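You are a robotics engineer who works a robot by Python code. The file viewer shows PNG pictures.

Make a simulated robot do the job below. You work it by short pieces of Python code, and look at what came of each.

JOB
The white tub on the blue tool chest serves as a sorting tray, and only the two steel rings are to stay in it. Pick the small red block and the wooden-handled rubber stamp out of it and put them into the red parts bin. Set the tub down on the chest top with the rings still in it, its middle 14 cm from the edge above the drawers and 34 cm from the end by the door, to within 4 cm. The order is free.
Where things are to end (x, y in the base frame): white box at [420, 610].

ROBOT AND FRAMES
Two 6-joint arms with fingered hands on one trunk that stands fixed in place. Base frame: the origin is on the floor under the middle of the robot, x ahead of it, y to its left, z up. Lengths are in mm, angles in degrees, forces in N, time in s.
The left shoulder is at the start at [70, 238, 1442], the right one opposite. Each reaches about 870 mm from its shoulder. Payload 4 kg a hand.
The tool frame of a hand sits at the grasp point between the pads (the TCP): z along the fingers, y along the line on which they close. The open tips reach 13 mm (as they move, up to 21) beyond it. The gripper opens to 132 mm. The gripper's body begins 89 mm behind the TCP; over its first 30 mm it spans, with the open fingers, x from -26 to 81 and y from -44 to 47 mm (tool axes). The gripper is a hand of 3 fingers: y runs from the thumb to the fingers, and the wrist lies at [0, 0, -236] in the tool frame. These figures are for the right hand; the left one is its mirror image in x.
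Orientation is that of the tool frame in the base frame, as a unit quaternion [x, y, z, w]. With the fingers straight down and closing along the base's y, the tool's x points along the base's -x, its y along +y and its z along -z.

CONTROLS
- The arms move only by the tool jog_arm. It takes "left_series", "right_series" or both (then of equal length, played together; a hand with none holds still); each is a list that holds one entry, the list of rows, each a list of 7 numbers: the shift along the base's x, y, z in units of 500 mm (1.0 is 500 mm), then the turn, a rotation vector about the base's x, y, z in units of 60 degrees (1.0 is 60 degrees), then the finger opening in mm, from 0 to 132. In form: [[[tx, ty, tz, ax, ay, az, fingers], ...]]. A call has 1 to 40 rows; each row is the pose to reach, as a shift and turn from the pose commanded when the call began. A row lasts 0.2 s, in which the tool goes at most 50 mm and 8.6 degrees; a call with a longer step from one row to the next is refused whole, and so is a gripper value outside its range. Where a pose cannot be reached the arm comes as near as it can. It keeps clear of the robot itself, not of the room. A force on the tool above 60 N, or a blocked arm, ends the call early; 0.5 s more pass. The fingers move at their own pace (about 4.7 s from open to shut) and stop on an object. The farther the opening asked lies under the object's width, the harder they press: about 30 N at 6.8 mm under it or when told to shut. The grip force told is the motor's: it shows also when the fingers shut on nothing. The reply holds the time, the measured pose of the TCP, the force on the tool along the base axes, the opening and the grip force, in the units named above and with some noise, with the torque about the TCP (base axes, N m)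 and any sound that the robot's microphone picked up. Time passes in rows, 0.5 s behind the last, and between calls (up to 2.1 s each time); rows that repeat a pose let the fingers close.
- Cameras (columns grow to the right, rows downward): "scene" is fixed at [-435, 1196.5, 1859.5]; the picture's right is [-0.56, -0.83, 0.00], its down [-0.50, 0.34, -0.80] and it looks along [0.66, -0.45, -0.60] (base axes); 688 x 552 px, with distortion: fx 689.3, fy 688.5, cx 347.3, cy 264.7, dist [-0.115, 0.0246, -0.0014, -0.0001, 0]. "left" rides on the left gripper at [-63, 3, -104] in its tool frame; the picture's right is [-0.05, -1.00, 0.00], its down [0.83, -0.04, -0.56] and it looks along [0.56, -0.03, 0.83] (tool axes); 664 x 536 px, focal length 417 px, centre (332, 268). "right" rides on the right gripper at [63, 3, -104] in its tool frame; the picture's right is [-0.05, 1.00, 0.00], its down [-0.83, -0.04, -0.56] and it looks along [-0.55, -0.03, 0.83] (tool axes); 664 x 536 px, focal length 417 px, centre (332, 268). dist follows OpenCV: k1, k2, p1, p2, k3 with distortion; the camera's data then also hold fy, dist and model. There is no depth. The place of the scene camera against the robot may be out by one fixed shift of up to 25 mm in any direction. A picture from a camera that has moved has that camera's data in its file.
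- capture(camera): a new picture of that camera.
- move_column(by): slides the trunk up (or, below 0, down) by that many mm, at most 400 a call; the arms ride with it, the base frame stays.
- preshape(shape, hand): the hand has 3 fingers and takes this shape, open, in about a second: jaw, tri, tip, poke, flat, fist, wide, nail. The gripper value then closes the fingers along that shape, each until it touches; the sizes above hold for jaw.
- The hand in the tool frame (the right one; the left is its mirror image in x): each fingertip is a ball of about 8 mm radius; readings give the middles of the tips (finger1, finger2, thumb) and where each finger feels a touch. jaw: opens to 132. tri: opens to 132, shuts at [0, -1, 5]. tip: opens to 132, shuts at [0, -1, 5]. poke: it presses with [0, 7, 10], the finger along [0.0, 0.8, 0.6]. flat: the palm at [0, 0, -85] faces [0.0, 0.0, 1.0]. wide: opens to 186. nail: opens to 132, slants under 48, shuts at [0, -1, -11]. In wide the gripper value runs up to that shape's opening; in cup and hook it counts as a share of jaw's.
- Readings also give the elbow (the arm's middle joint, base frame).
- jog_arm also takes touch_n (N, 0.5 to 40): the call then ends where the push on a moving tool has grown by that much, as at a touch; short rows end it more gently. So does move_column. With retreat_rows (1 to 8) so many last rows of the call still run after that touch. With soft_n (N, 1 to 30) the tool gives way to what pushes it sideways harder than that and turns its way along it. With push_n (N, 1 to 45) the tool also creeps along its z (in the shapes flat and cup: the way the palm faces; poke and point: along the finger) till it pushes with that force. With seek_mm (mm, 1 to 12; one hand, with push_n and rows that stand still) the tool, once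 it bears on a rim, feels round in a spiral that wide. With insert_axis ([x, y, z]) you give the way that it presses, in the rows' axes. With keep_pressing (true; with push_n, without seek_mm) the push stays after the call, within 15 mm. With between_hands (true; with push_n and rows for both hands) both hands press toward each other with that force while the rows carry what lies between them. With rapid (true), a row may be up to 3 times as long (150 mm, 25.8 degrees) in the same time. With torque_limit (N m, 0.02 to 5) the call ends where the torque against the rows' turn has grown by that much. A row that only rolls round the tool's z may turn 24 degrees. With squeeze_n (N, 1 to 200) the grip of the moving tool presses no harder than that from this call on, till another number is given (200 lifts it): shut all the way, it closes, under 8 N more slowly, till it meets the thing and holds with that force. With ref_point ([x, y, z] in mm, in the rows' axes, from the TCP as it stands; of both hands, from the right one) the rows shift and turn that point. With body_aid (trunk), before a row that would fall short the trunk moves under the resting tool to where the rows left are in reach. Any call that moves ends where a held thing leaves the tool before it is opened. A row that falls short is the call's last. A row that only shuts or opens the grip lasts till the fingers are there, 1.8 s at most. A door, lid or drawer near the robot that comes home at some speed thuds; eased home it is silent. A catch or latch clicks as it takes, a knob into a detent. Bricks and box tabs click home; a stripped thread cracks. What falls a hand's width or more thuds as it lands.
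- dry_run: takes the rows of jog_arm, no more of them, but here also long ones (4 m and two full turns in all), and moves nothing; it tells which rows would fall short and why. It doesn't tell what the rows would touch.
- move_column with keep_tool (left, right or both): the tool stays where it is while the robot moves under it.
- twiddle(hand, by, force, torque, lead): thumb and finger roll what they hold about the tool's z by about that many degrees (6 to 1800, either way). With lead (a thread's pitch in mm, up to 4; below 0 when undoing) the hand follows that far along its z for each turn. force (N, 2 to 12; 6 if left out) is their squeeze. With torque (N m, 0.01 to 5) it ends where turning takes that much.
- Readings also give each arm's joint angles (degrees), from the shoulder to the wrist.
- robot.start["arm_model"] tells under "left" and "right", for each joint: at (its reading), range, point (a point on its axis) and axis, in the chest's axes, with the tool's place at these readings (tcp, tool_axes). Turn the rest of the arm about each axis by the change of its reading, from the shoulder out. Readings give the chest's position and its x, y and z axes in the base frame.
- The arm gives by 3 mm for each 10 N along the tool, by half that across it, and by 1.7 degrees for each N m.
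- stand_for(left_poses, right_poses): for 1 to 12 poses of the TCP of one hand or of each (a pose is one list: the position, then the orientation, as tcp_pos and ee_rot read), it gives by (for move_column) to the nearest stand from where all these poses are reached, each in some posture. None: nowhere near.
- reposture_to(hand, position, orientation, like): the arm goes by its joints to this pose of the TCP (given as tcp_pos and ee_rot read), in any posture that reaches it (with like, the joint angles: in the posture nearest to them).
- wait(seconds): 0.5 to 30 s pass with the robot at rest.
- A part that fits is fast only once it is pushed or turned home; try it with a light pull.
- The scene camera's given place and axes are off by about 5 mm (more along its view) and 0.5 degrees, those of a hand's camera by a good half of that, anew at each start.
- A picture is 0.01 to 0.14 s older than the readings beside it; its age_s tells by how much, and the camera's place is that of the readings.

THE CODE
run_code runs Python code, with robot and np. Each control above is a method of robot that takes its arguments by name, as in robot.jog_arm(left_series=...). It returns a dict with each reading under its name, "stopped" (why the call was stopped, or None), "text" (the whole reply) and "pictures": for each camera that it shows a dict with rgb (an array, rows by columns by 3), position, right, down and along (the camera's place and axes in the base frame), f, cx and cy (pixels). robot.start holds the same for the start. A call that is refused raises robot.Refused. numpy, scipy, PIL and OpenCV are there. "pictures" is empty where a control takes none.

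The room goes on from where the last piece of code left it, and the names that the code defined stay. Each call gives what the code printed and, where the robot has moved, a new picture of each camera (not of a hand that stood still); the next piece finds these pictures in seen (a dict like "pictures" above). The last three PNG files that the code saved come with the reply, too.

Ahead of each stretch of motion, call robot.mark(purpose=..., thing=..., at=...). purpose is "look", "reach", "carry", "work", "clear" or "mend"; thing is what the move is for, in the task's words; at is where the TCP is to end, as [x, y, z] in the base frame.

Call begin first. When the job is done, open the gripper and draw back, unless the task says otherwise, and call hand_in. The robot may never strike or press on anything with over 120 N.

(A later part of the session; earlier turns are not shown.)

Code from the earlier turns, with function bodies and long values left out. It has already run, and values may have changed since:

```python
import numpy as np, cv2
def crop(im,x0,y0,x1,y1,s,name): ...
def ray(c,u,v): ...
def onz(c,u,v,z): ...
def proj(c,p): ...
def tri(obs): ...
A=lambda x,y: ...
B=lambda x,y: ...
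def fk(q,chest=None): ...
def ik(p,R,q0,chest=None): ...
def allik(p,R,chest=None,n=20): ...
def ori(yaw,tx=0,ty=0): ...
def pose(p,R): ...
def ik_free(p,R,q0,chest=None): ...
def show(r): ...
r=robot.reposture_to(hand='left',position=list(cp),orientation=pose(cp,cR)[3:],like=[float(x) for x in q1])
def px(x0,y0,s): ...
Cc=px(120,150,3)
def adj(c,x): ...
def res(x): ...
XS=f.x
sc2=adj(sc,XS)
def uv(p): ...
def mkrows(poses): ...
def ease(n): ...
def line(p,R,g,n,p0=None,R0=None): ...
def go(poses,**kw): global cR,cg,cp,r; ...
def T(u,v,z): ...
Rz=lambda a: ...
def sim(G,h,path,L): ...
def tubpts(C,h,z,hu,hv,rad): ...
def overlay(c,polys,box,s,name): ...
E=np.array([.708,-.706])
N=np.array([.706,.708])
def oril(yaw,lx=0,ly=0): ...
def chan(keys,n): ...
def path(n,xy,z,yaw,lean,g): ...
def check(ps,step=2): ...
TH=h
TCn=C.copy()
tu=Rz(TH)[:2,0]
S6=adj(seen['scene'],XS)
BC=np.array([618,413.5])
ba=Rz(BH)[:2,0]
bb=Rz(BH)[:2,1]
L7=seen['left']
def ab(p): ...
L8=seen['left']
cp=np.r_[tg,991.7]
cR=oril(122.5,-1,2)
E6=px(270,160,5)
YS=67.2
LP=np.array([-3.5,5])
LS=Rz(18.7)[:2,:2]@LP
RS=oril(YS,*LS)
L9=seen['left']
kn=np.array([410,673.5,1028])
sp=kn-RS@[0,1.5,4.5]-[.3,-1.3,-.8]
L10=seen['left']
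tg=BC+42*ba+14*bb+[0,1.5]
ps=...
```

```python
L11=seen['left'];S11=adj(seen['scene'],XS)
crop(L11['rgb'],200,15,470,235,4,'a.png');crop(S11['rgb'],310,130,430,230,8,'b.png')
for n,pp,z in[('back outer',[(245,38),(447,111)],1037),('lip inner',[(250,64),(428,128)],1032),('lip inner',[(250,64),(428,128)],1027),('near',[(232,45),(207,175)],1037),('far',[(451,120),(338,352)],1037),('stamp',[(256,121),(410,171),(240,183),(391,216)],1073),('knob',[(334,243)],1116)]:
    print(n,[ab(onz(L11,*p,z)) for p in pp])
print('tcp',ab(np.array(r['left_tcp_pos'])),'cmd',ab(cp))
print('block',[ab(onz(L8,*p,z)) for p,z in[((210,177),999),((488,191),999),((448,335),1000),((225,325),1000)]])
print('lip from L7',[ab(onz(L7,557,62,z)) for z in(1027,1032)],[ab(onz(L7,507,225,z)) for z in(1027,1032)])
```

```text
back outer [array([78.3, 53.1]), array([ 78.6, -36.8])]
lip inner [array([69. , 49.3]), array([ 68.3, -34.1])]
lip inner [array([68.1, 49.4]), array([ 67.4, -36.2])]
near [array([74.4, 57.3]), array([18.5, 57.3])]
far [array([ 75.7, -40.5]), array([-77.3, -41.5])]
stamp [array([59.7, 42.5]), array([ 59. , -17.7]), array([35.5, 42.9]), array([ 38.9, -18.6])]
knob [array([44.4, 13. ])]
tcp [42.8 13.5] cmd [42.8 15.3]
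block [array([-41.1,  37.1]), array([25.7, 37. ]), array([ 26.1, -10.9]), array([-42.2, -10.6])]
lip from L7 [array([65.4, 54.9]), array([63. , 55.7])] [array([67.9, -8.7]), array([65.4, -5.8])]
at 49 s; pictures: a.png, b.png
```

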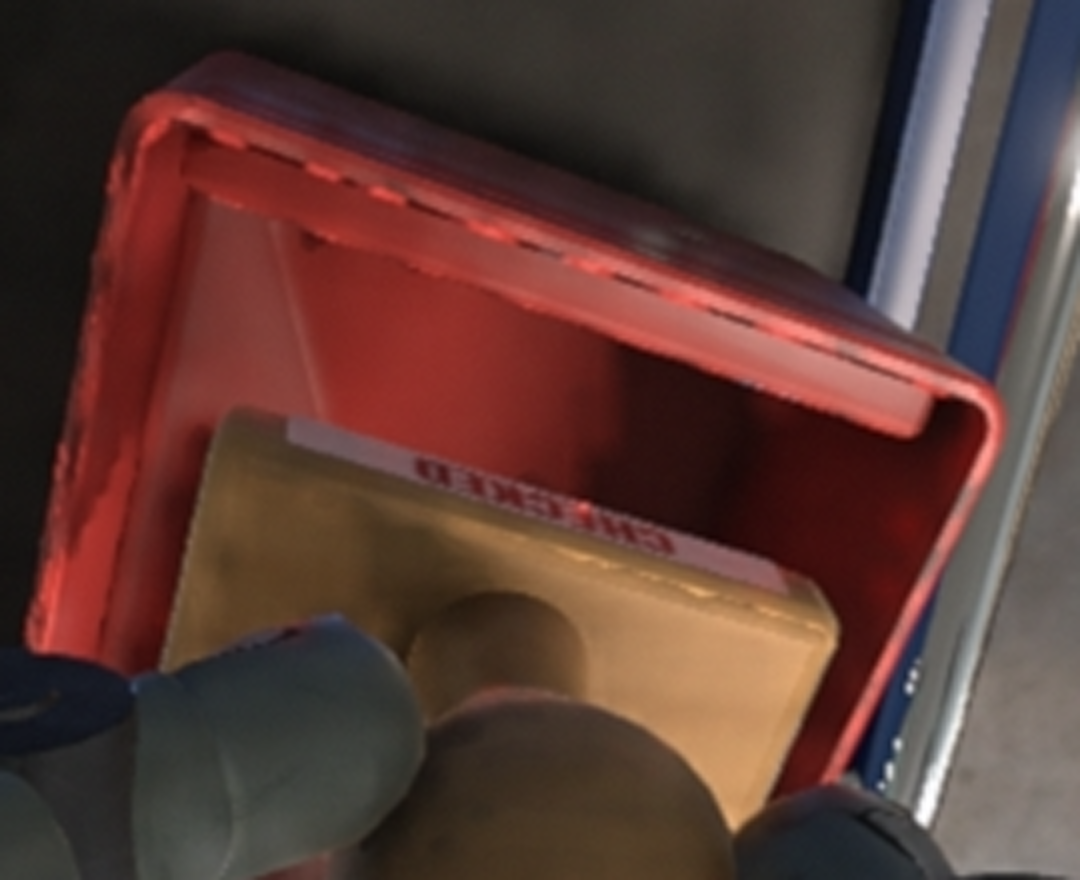

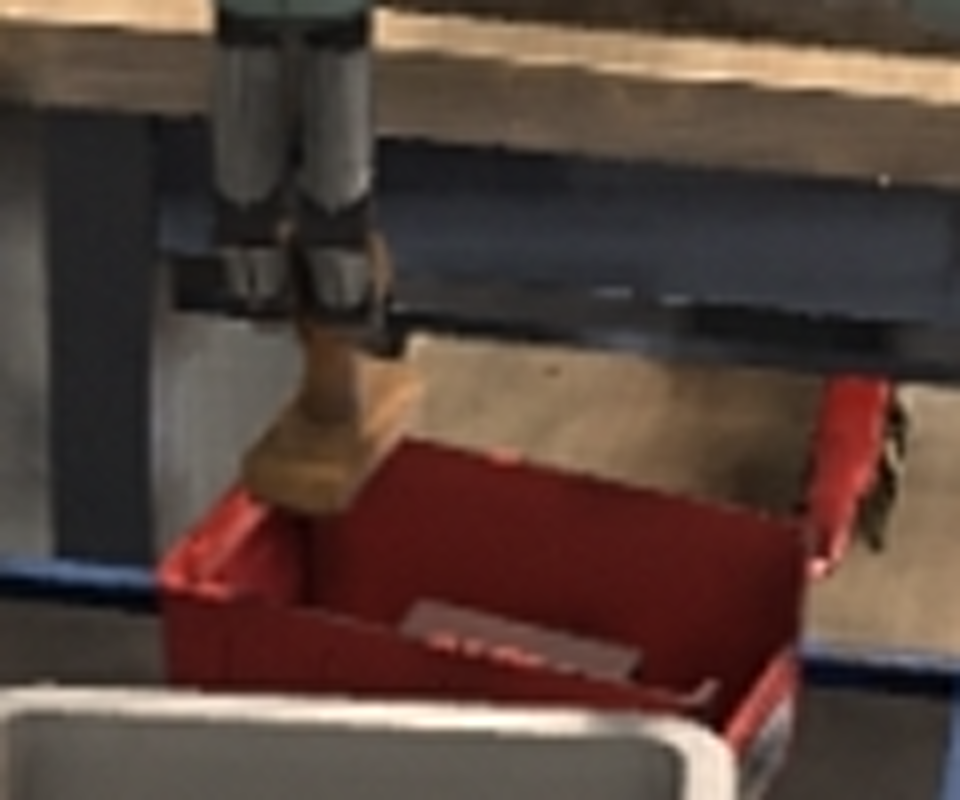

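```python
F=px(310,130,8);print([ab(onz(S11,*F(*p),1000)) for p in[(418,598),(642,650)]],[ab(onz(S11,*F(*p),1037)) for p in[(403,436),(158,578)]])
tg=BC+43.8*ba+11*bb
robot.mark(purpose='carry',thing='wooden-handled rubber stamp',at=[float(tg[0]),float(tg[1]),1032])
ps=path(8,[(0,cp[:2]),(4,tg)],[(0,cp[2]),(8,1041)],[(0,48.9),(8,48.9)],[(0,LP),(8,LP)],[(0,10)])
if check(ps,4):
    go(ps)
    if r['stopped'] is None and r['left_ft_force'][2]<1.5:
        go([(np.r_[tg,z],cR,10.) for z in(1038.5,1036.5,1035,1033.5,1032,1031)],touch_n=2)
```

```text
[array([ 27.4, -17.5]), array([-41.1, -16.4])] [array([ 42.2, -41.6]), array([74.5, 56. ])]
0 [ 646.4  448.9 1118.5] [  57.    24.2    0.    45.1 -160.8  102.2  -57.1] 0.0
4 [ 649.   446.3 1066.6] [  56.    22.8    0.    37.8 -161.5   94.   -58.6] 0.0
7 [ 649.   446.3 1041. ] [  56.4   22.3    0.    32.5 -162.    89.2  -59.7] 0.0
[np.float64(14.886828715094639), np.float64(8.177835055337987e-16)] every row is in reach
left fingertips at the last pose, as now bent (base frame): [[645.0, 466.0, 1034.0], [626.0, 450.0, 1033.0], [664.0, 433.0, 1039.0]]
time: 51.5
left_tcp_pos: [648.9, 445.4, 1039.3]
left_ee_rot: [-0.412, 0.91, -0.051, 0.007]
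left_ft_force: [0.3, 0.9, -1.1]
left_wrist_torque: [0.03, -0.02, 0.04]
left_grip_width: 24.5
left_finger_force: 10.1
left_shape: jaw
left_fingertips: [[-11.8, 17.7, 5.2], [11.9, 20.6, 4.7], [0.3, -19.3, 3.2]]
left_touch: [[-7.1, 13.8, 7.2], [9.5, 16.4, 7.0], [1.1, -14.3, 4.2]]
left_joint angles: [57.1, 22.1, 0.0, 31.2, -162.4, 88.7, -60.1]
left_elbow: [333.9, 357.7, 1307.0]
left joints allow a turn about the tool's z of: [110.0, -230.0]
chest position: [5.6, 0.9, 1442.0]
stopped None cmd [ 649.   446.3 1041. ]
time: 53.5
left_tcp_pos: [648.4, 445.1, 1030.7]
left_ee_rot: [-0.412, 0.91, -0.051, 0.007]
left_ft_force: [-0.3, 0.0, 0.3]
left_wrist_torque: [-0.03, 0.0, 0.02]
left_grip_width: 23.1
left_finger_force: 9.6
left_shape: jaw
left_fingertips: [[-11.5, 17.0, 4.5], [11.8, 19.8, 4.7], [0.0, -20.8, 3.2]]
left_touch: [[-7.3, 13.0, 6.6], [9.1, 14.2, 5.9], [1.2, -13.9, 5.0]]
left_joint angles: [56.8, 22.0, 0.0, 30.2, -162.4, 87.4, -60.3]
left_elbow: [336.9, 356.5, 1302.2]
left joints allow a turn about the tool's z of: [110.0, -230.0]
chest position: [5.5, 0.8, 1442.0]
stopped in row 6 (left hand): the force on the tool changed by as much as was asked; the commanded pose now lies on the row's line, as far along as the tool got
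stopped stopped in row 6 (left hand): the force on the tool changed by as much as was asked; the commanded pose now lies on the row's line, as far along as the tool got cmd [ 648.4  445.1 1030.7]
at 53 s; pictures: scene, left
```

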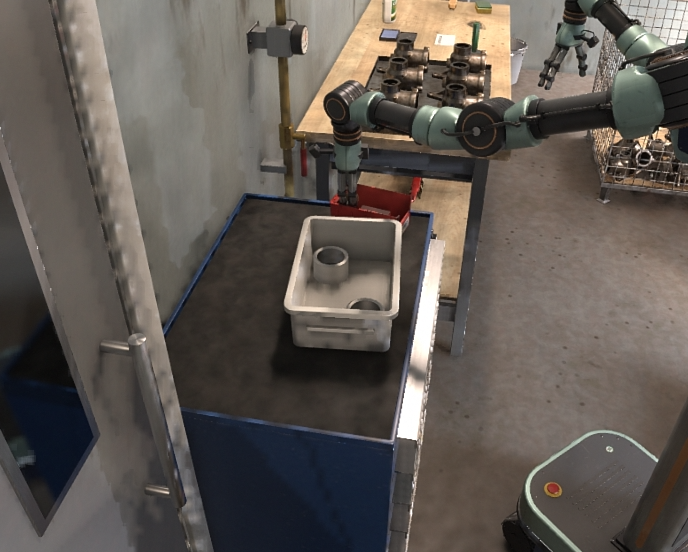

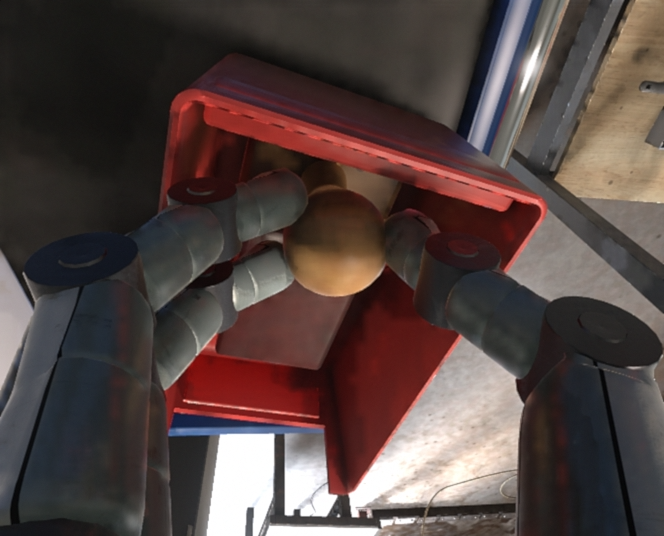

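```python
cp=np.r_[tg,1031.5];cR=oril(48.9,*LP)
ps=path(16,[(0,cp[:2]),(3,cp[:2]),(16,(560,440))],[(0,cp[2]),(4,1085),(16,1215)],[(0,48.9),(16,48.9)],[(0,LP),(3,LP),(16,(-12,4))],[(0,38),(3,132)])
if check(ps,3):
    robot.mark(purpose='clear',thing='wooden-handled rubber stamp',at=[560,440,1215])
    go([(cp,cR,38.)]+ps)
```

```text
0 [ 649.   446.3 1037.6] [  56.6   22.2    0.    31.6 -162.1   88.5  -59.9] 0.0
3 [ 647.5  446.2 1085. ] [  55.5   23.4    0.    41.9 -160.9   97.4  -57.7] 0.0
6 [ 628.9  444.9 1125.9] [  49.9   26.2    0.    58.4 -156.1  106.3  -53.4] 0.0
9 [ 599.4  442.8 1168.3] [  44.1   31.1    0.    74.9 -148.3  113.2  -47.3] 0.0
12 [ 572.   440.9 1201.5] [  40.1   36.4    0.    86.5 -140.1  116.5  -41. ] 0.0
15 [ 560.  440. 1215.] [  38.5   39.2    0.    91.  -136.1  117.2  -38. ] 0.0
[np.float64(17.629128649635277), np.float64(0.9852243002994677)] left hand would fall short: row 13, 14, 15, 16 (row 13: joint 5 at its end (1 is at the shoulder); short by 12.0 mm and 0.0 degrees; another posture of the arm reaches the last pose; with body_aid the robot looks for a place from which the rows are in reach)
left fingertips at the last pose, as now bent (base frame): [[557.0, 459.0, 1207.0], [539.0, 443.0, 1204.0], [576.0, 426.0, 1215.0]]
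at 53 s; pictures: scene
```

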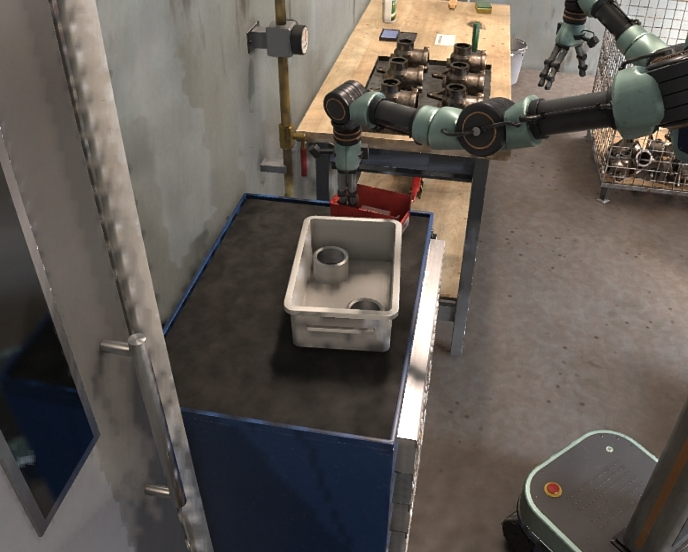

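```python
ps=path(17,[(0,cp[:2]),(3,cp[:2]),(17,(605,445))],[(0,cp[2]),(4,1085),(17,1215)],[(0,48.9),(17,48.9)],[(0,LP),(3,LP),(17,(-15,2))],[(0,38),(3,132)])
if check(ps,3):
    robot.mark(purpose='clear',thing='wooden-handled rubber stamp',at=[605,445,1215])
    go([(cp,cR,38.)]+ps)
```

```text
0 [ 649.   446.3 1037.7] [  56.5   22.2    0.    31.7 -162.1   88.5  -59.9] 0.0
3 [ 648.4  446.3 1085. ] [  55.7   23.3    0.    41.4 -161.1   97.1  -57.8] 0.0
6 [ 640.3  446.1 1123.4] [  52.2   25.2    0.    54.2 -158.1  103.9  -54.7] 0.0
9 [ 627.   445.7 1162.9] [  48.4   28.1    0.    67.3 -153.7  109.2  -50.7] 0.0
12 [ 613.7  445.3 1195.7] [  45.7   31.2    0.    77.2 -149.3  112.2  -46.9] 0.0
15 [ 605.6  445.  1213.6] [  44.4   33.2    0.    82.3 -146.6  113.2  -44.5] 0.0
16 [ 605.  445. 1215.] [  44.3   33.4    0.    82.7 -146.4  113.3  -44.3] 0.0
[np.float64(17.65668374757911), np.float64(1.2641908539778672)] every row is in reach
left fingertips at the last pose, as now bent (base frame): [[602.0, 465.0, 1207.0], [584.0, 449.0, 1203.0], [621.0, 431.0, 1215.0]]
time: 58.8
left_tcp_pos: [605.7, 444.4, 1215.6]
left_ee_rot: [-0.409, 0.903, -0.07, 0.11]
left_ft_force: [0.4, 0.2, 0.0]
left_wrist_torque: [0.01, 0.01, 0.02]
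left_grip_width: 131.0
left_finger_force: 0.1
left_shape: jaw
left_fingertips: [[-12.2, 74.2, 4.2], [12.1, 74.3, 5.8], [-0.3, -75.1, 4.1]]
left_joint angles: [44.3, 33.4, 0.0, 82.8, -146.2, 113.3, -44.4]
left_elbow: [276.4, 412.7, 1272.5]
left joints allow a turn about the tool's z of: [120.0, -210.0]
chest position: [5.1, 1.0, 1442.0]
stopped None cmd [ 605.  445. 1215.]
at 59 s; pictures: scene, left
```

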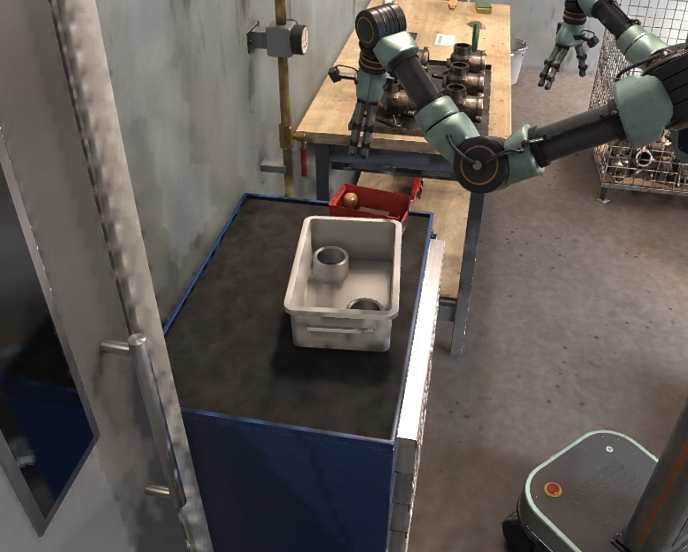

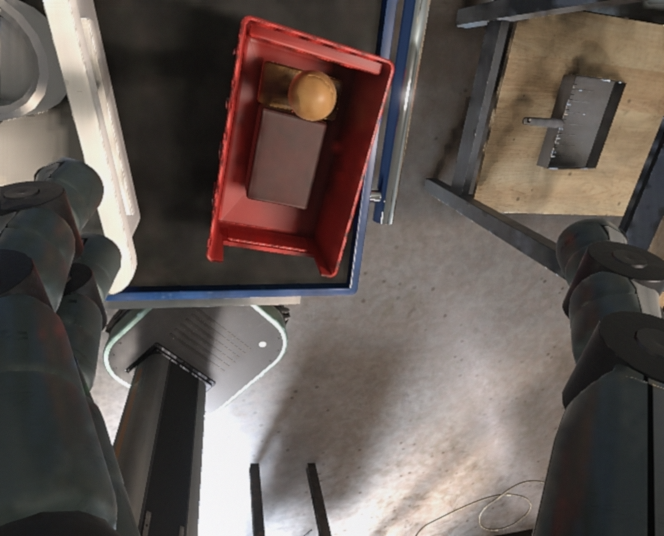

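```python
L12=seen['left'];S12=adj(seen['scene'],XS)
overlay(S12,[tubpts(TCn,TH,1063,137.5,87.5,8),tubpts(TCn,TH,963,139,89,12)],(260,160,480,370),5,'a.png')
print('end rim inner (137.5 expected)',[(onz(L12,*p,1063)[:2]-TCn)@tu for p in[(44,0),(84,150)]])
for z in(970,):
    a=onz(sc2,*Cc(824,880),z)[:2];print('from door end',(TCn-a)@E,'from front edge',(TCn-a)@N)
print('bin corners',[ab(onz(L12,*p,1037)) for p in[(243,15),(395,62),(336,277),(207,260)]])
```

```text
end rim inner (137.5 expected) [np.float64(142.00865084148165), np.float64(142.29238764837055)]
from door end 334.1303286392843 from front edge 139.3614467967093
bin corners [array([72.7, 68. ]), array([ 79.4, -29.8]), array([-78. , -41.1]), array([-84.5,  57.7])]
at 59 s; pictures: a.png
```

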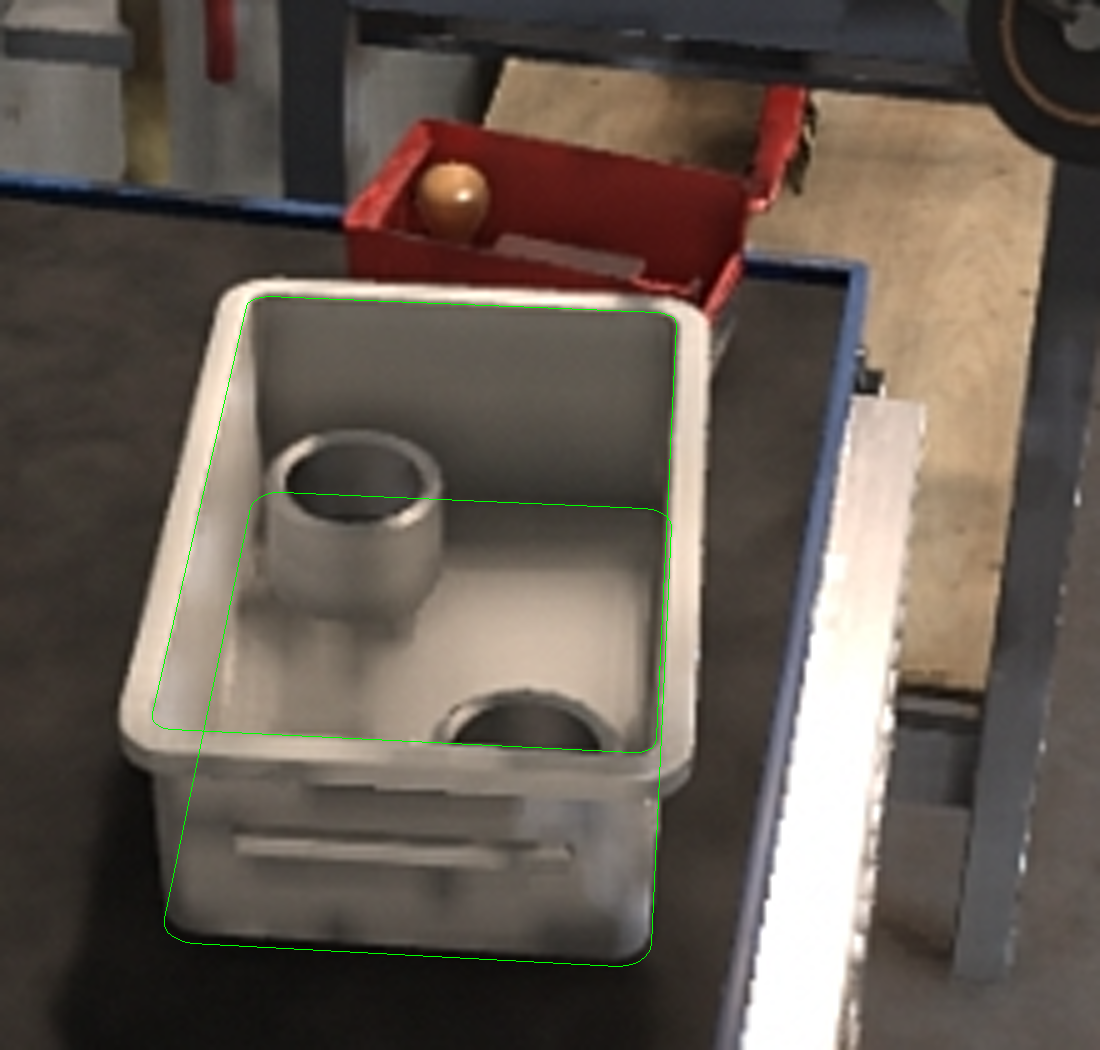

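Request:
hand_in()

```text
Handed in.
```

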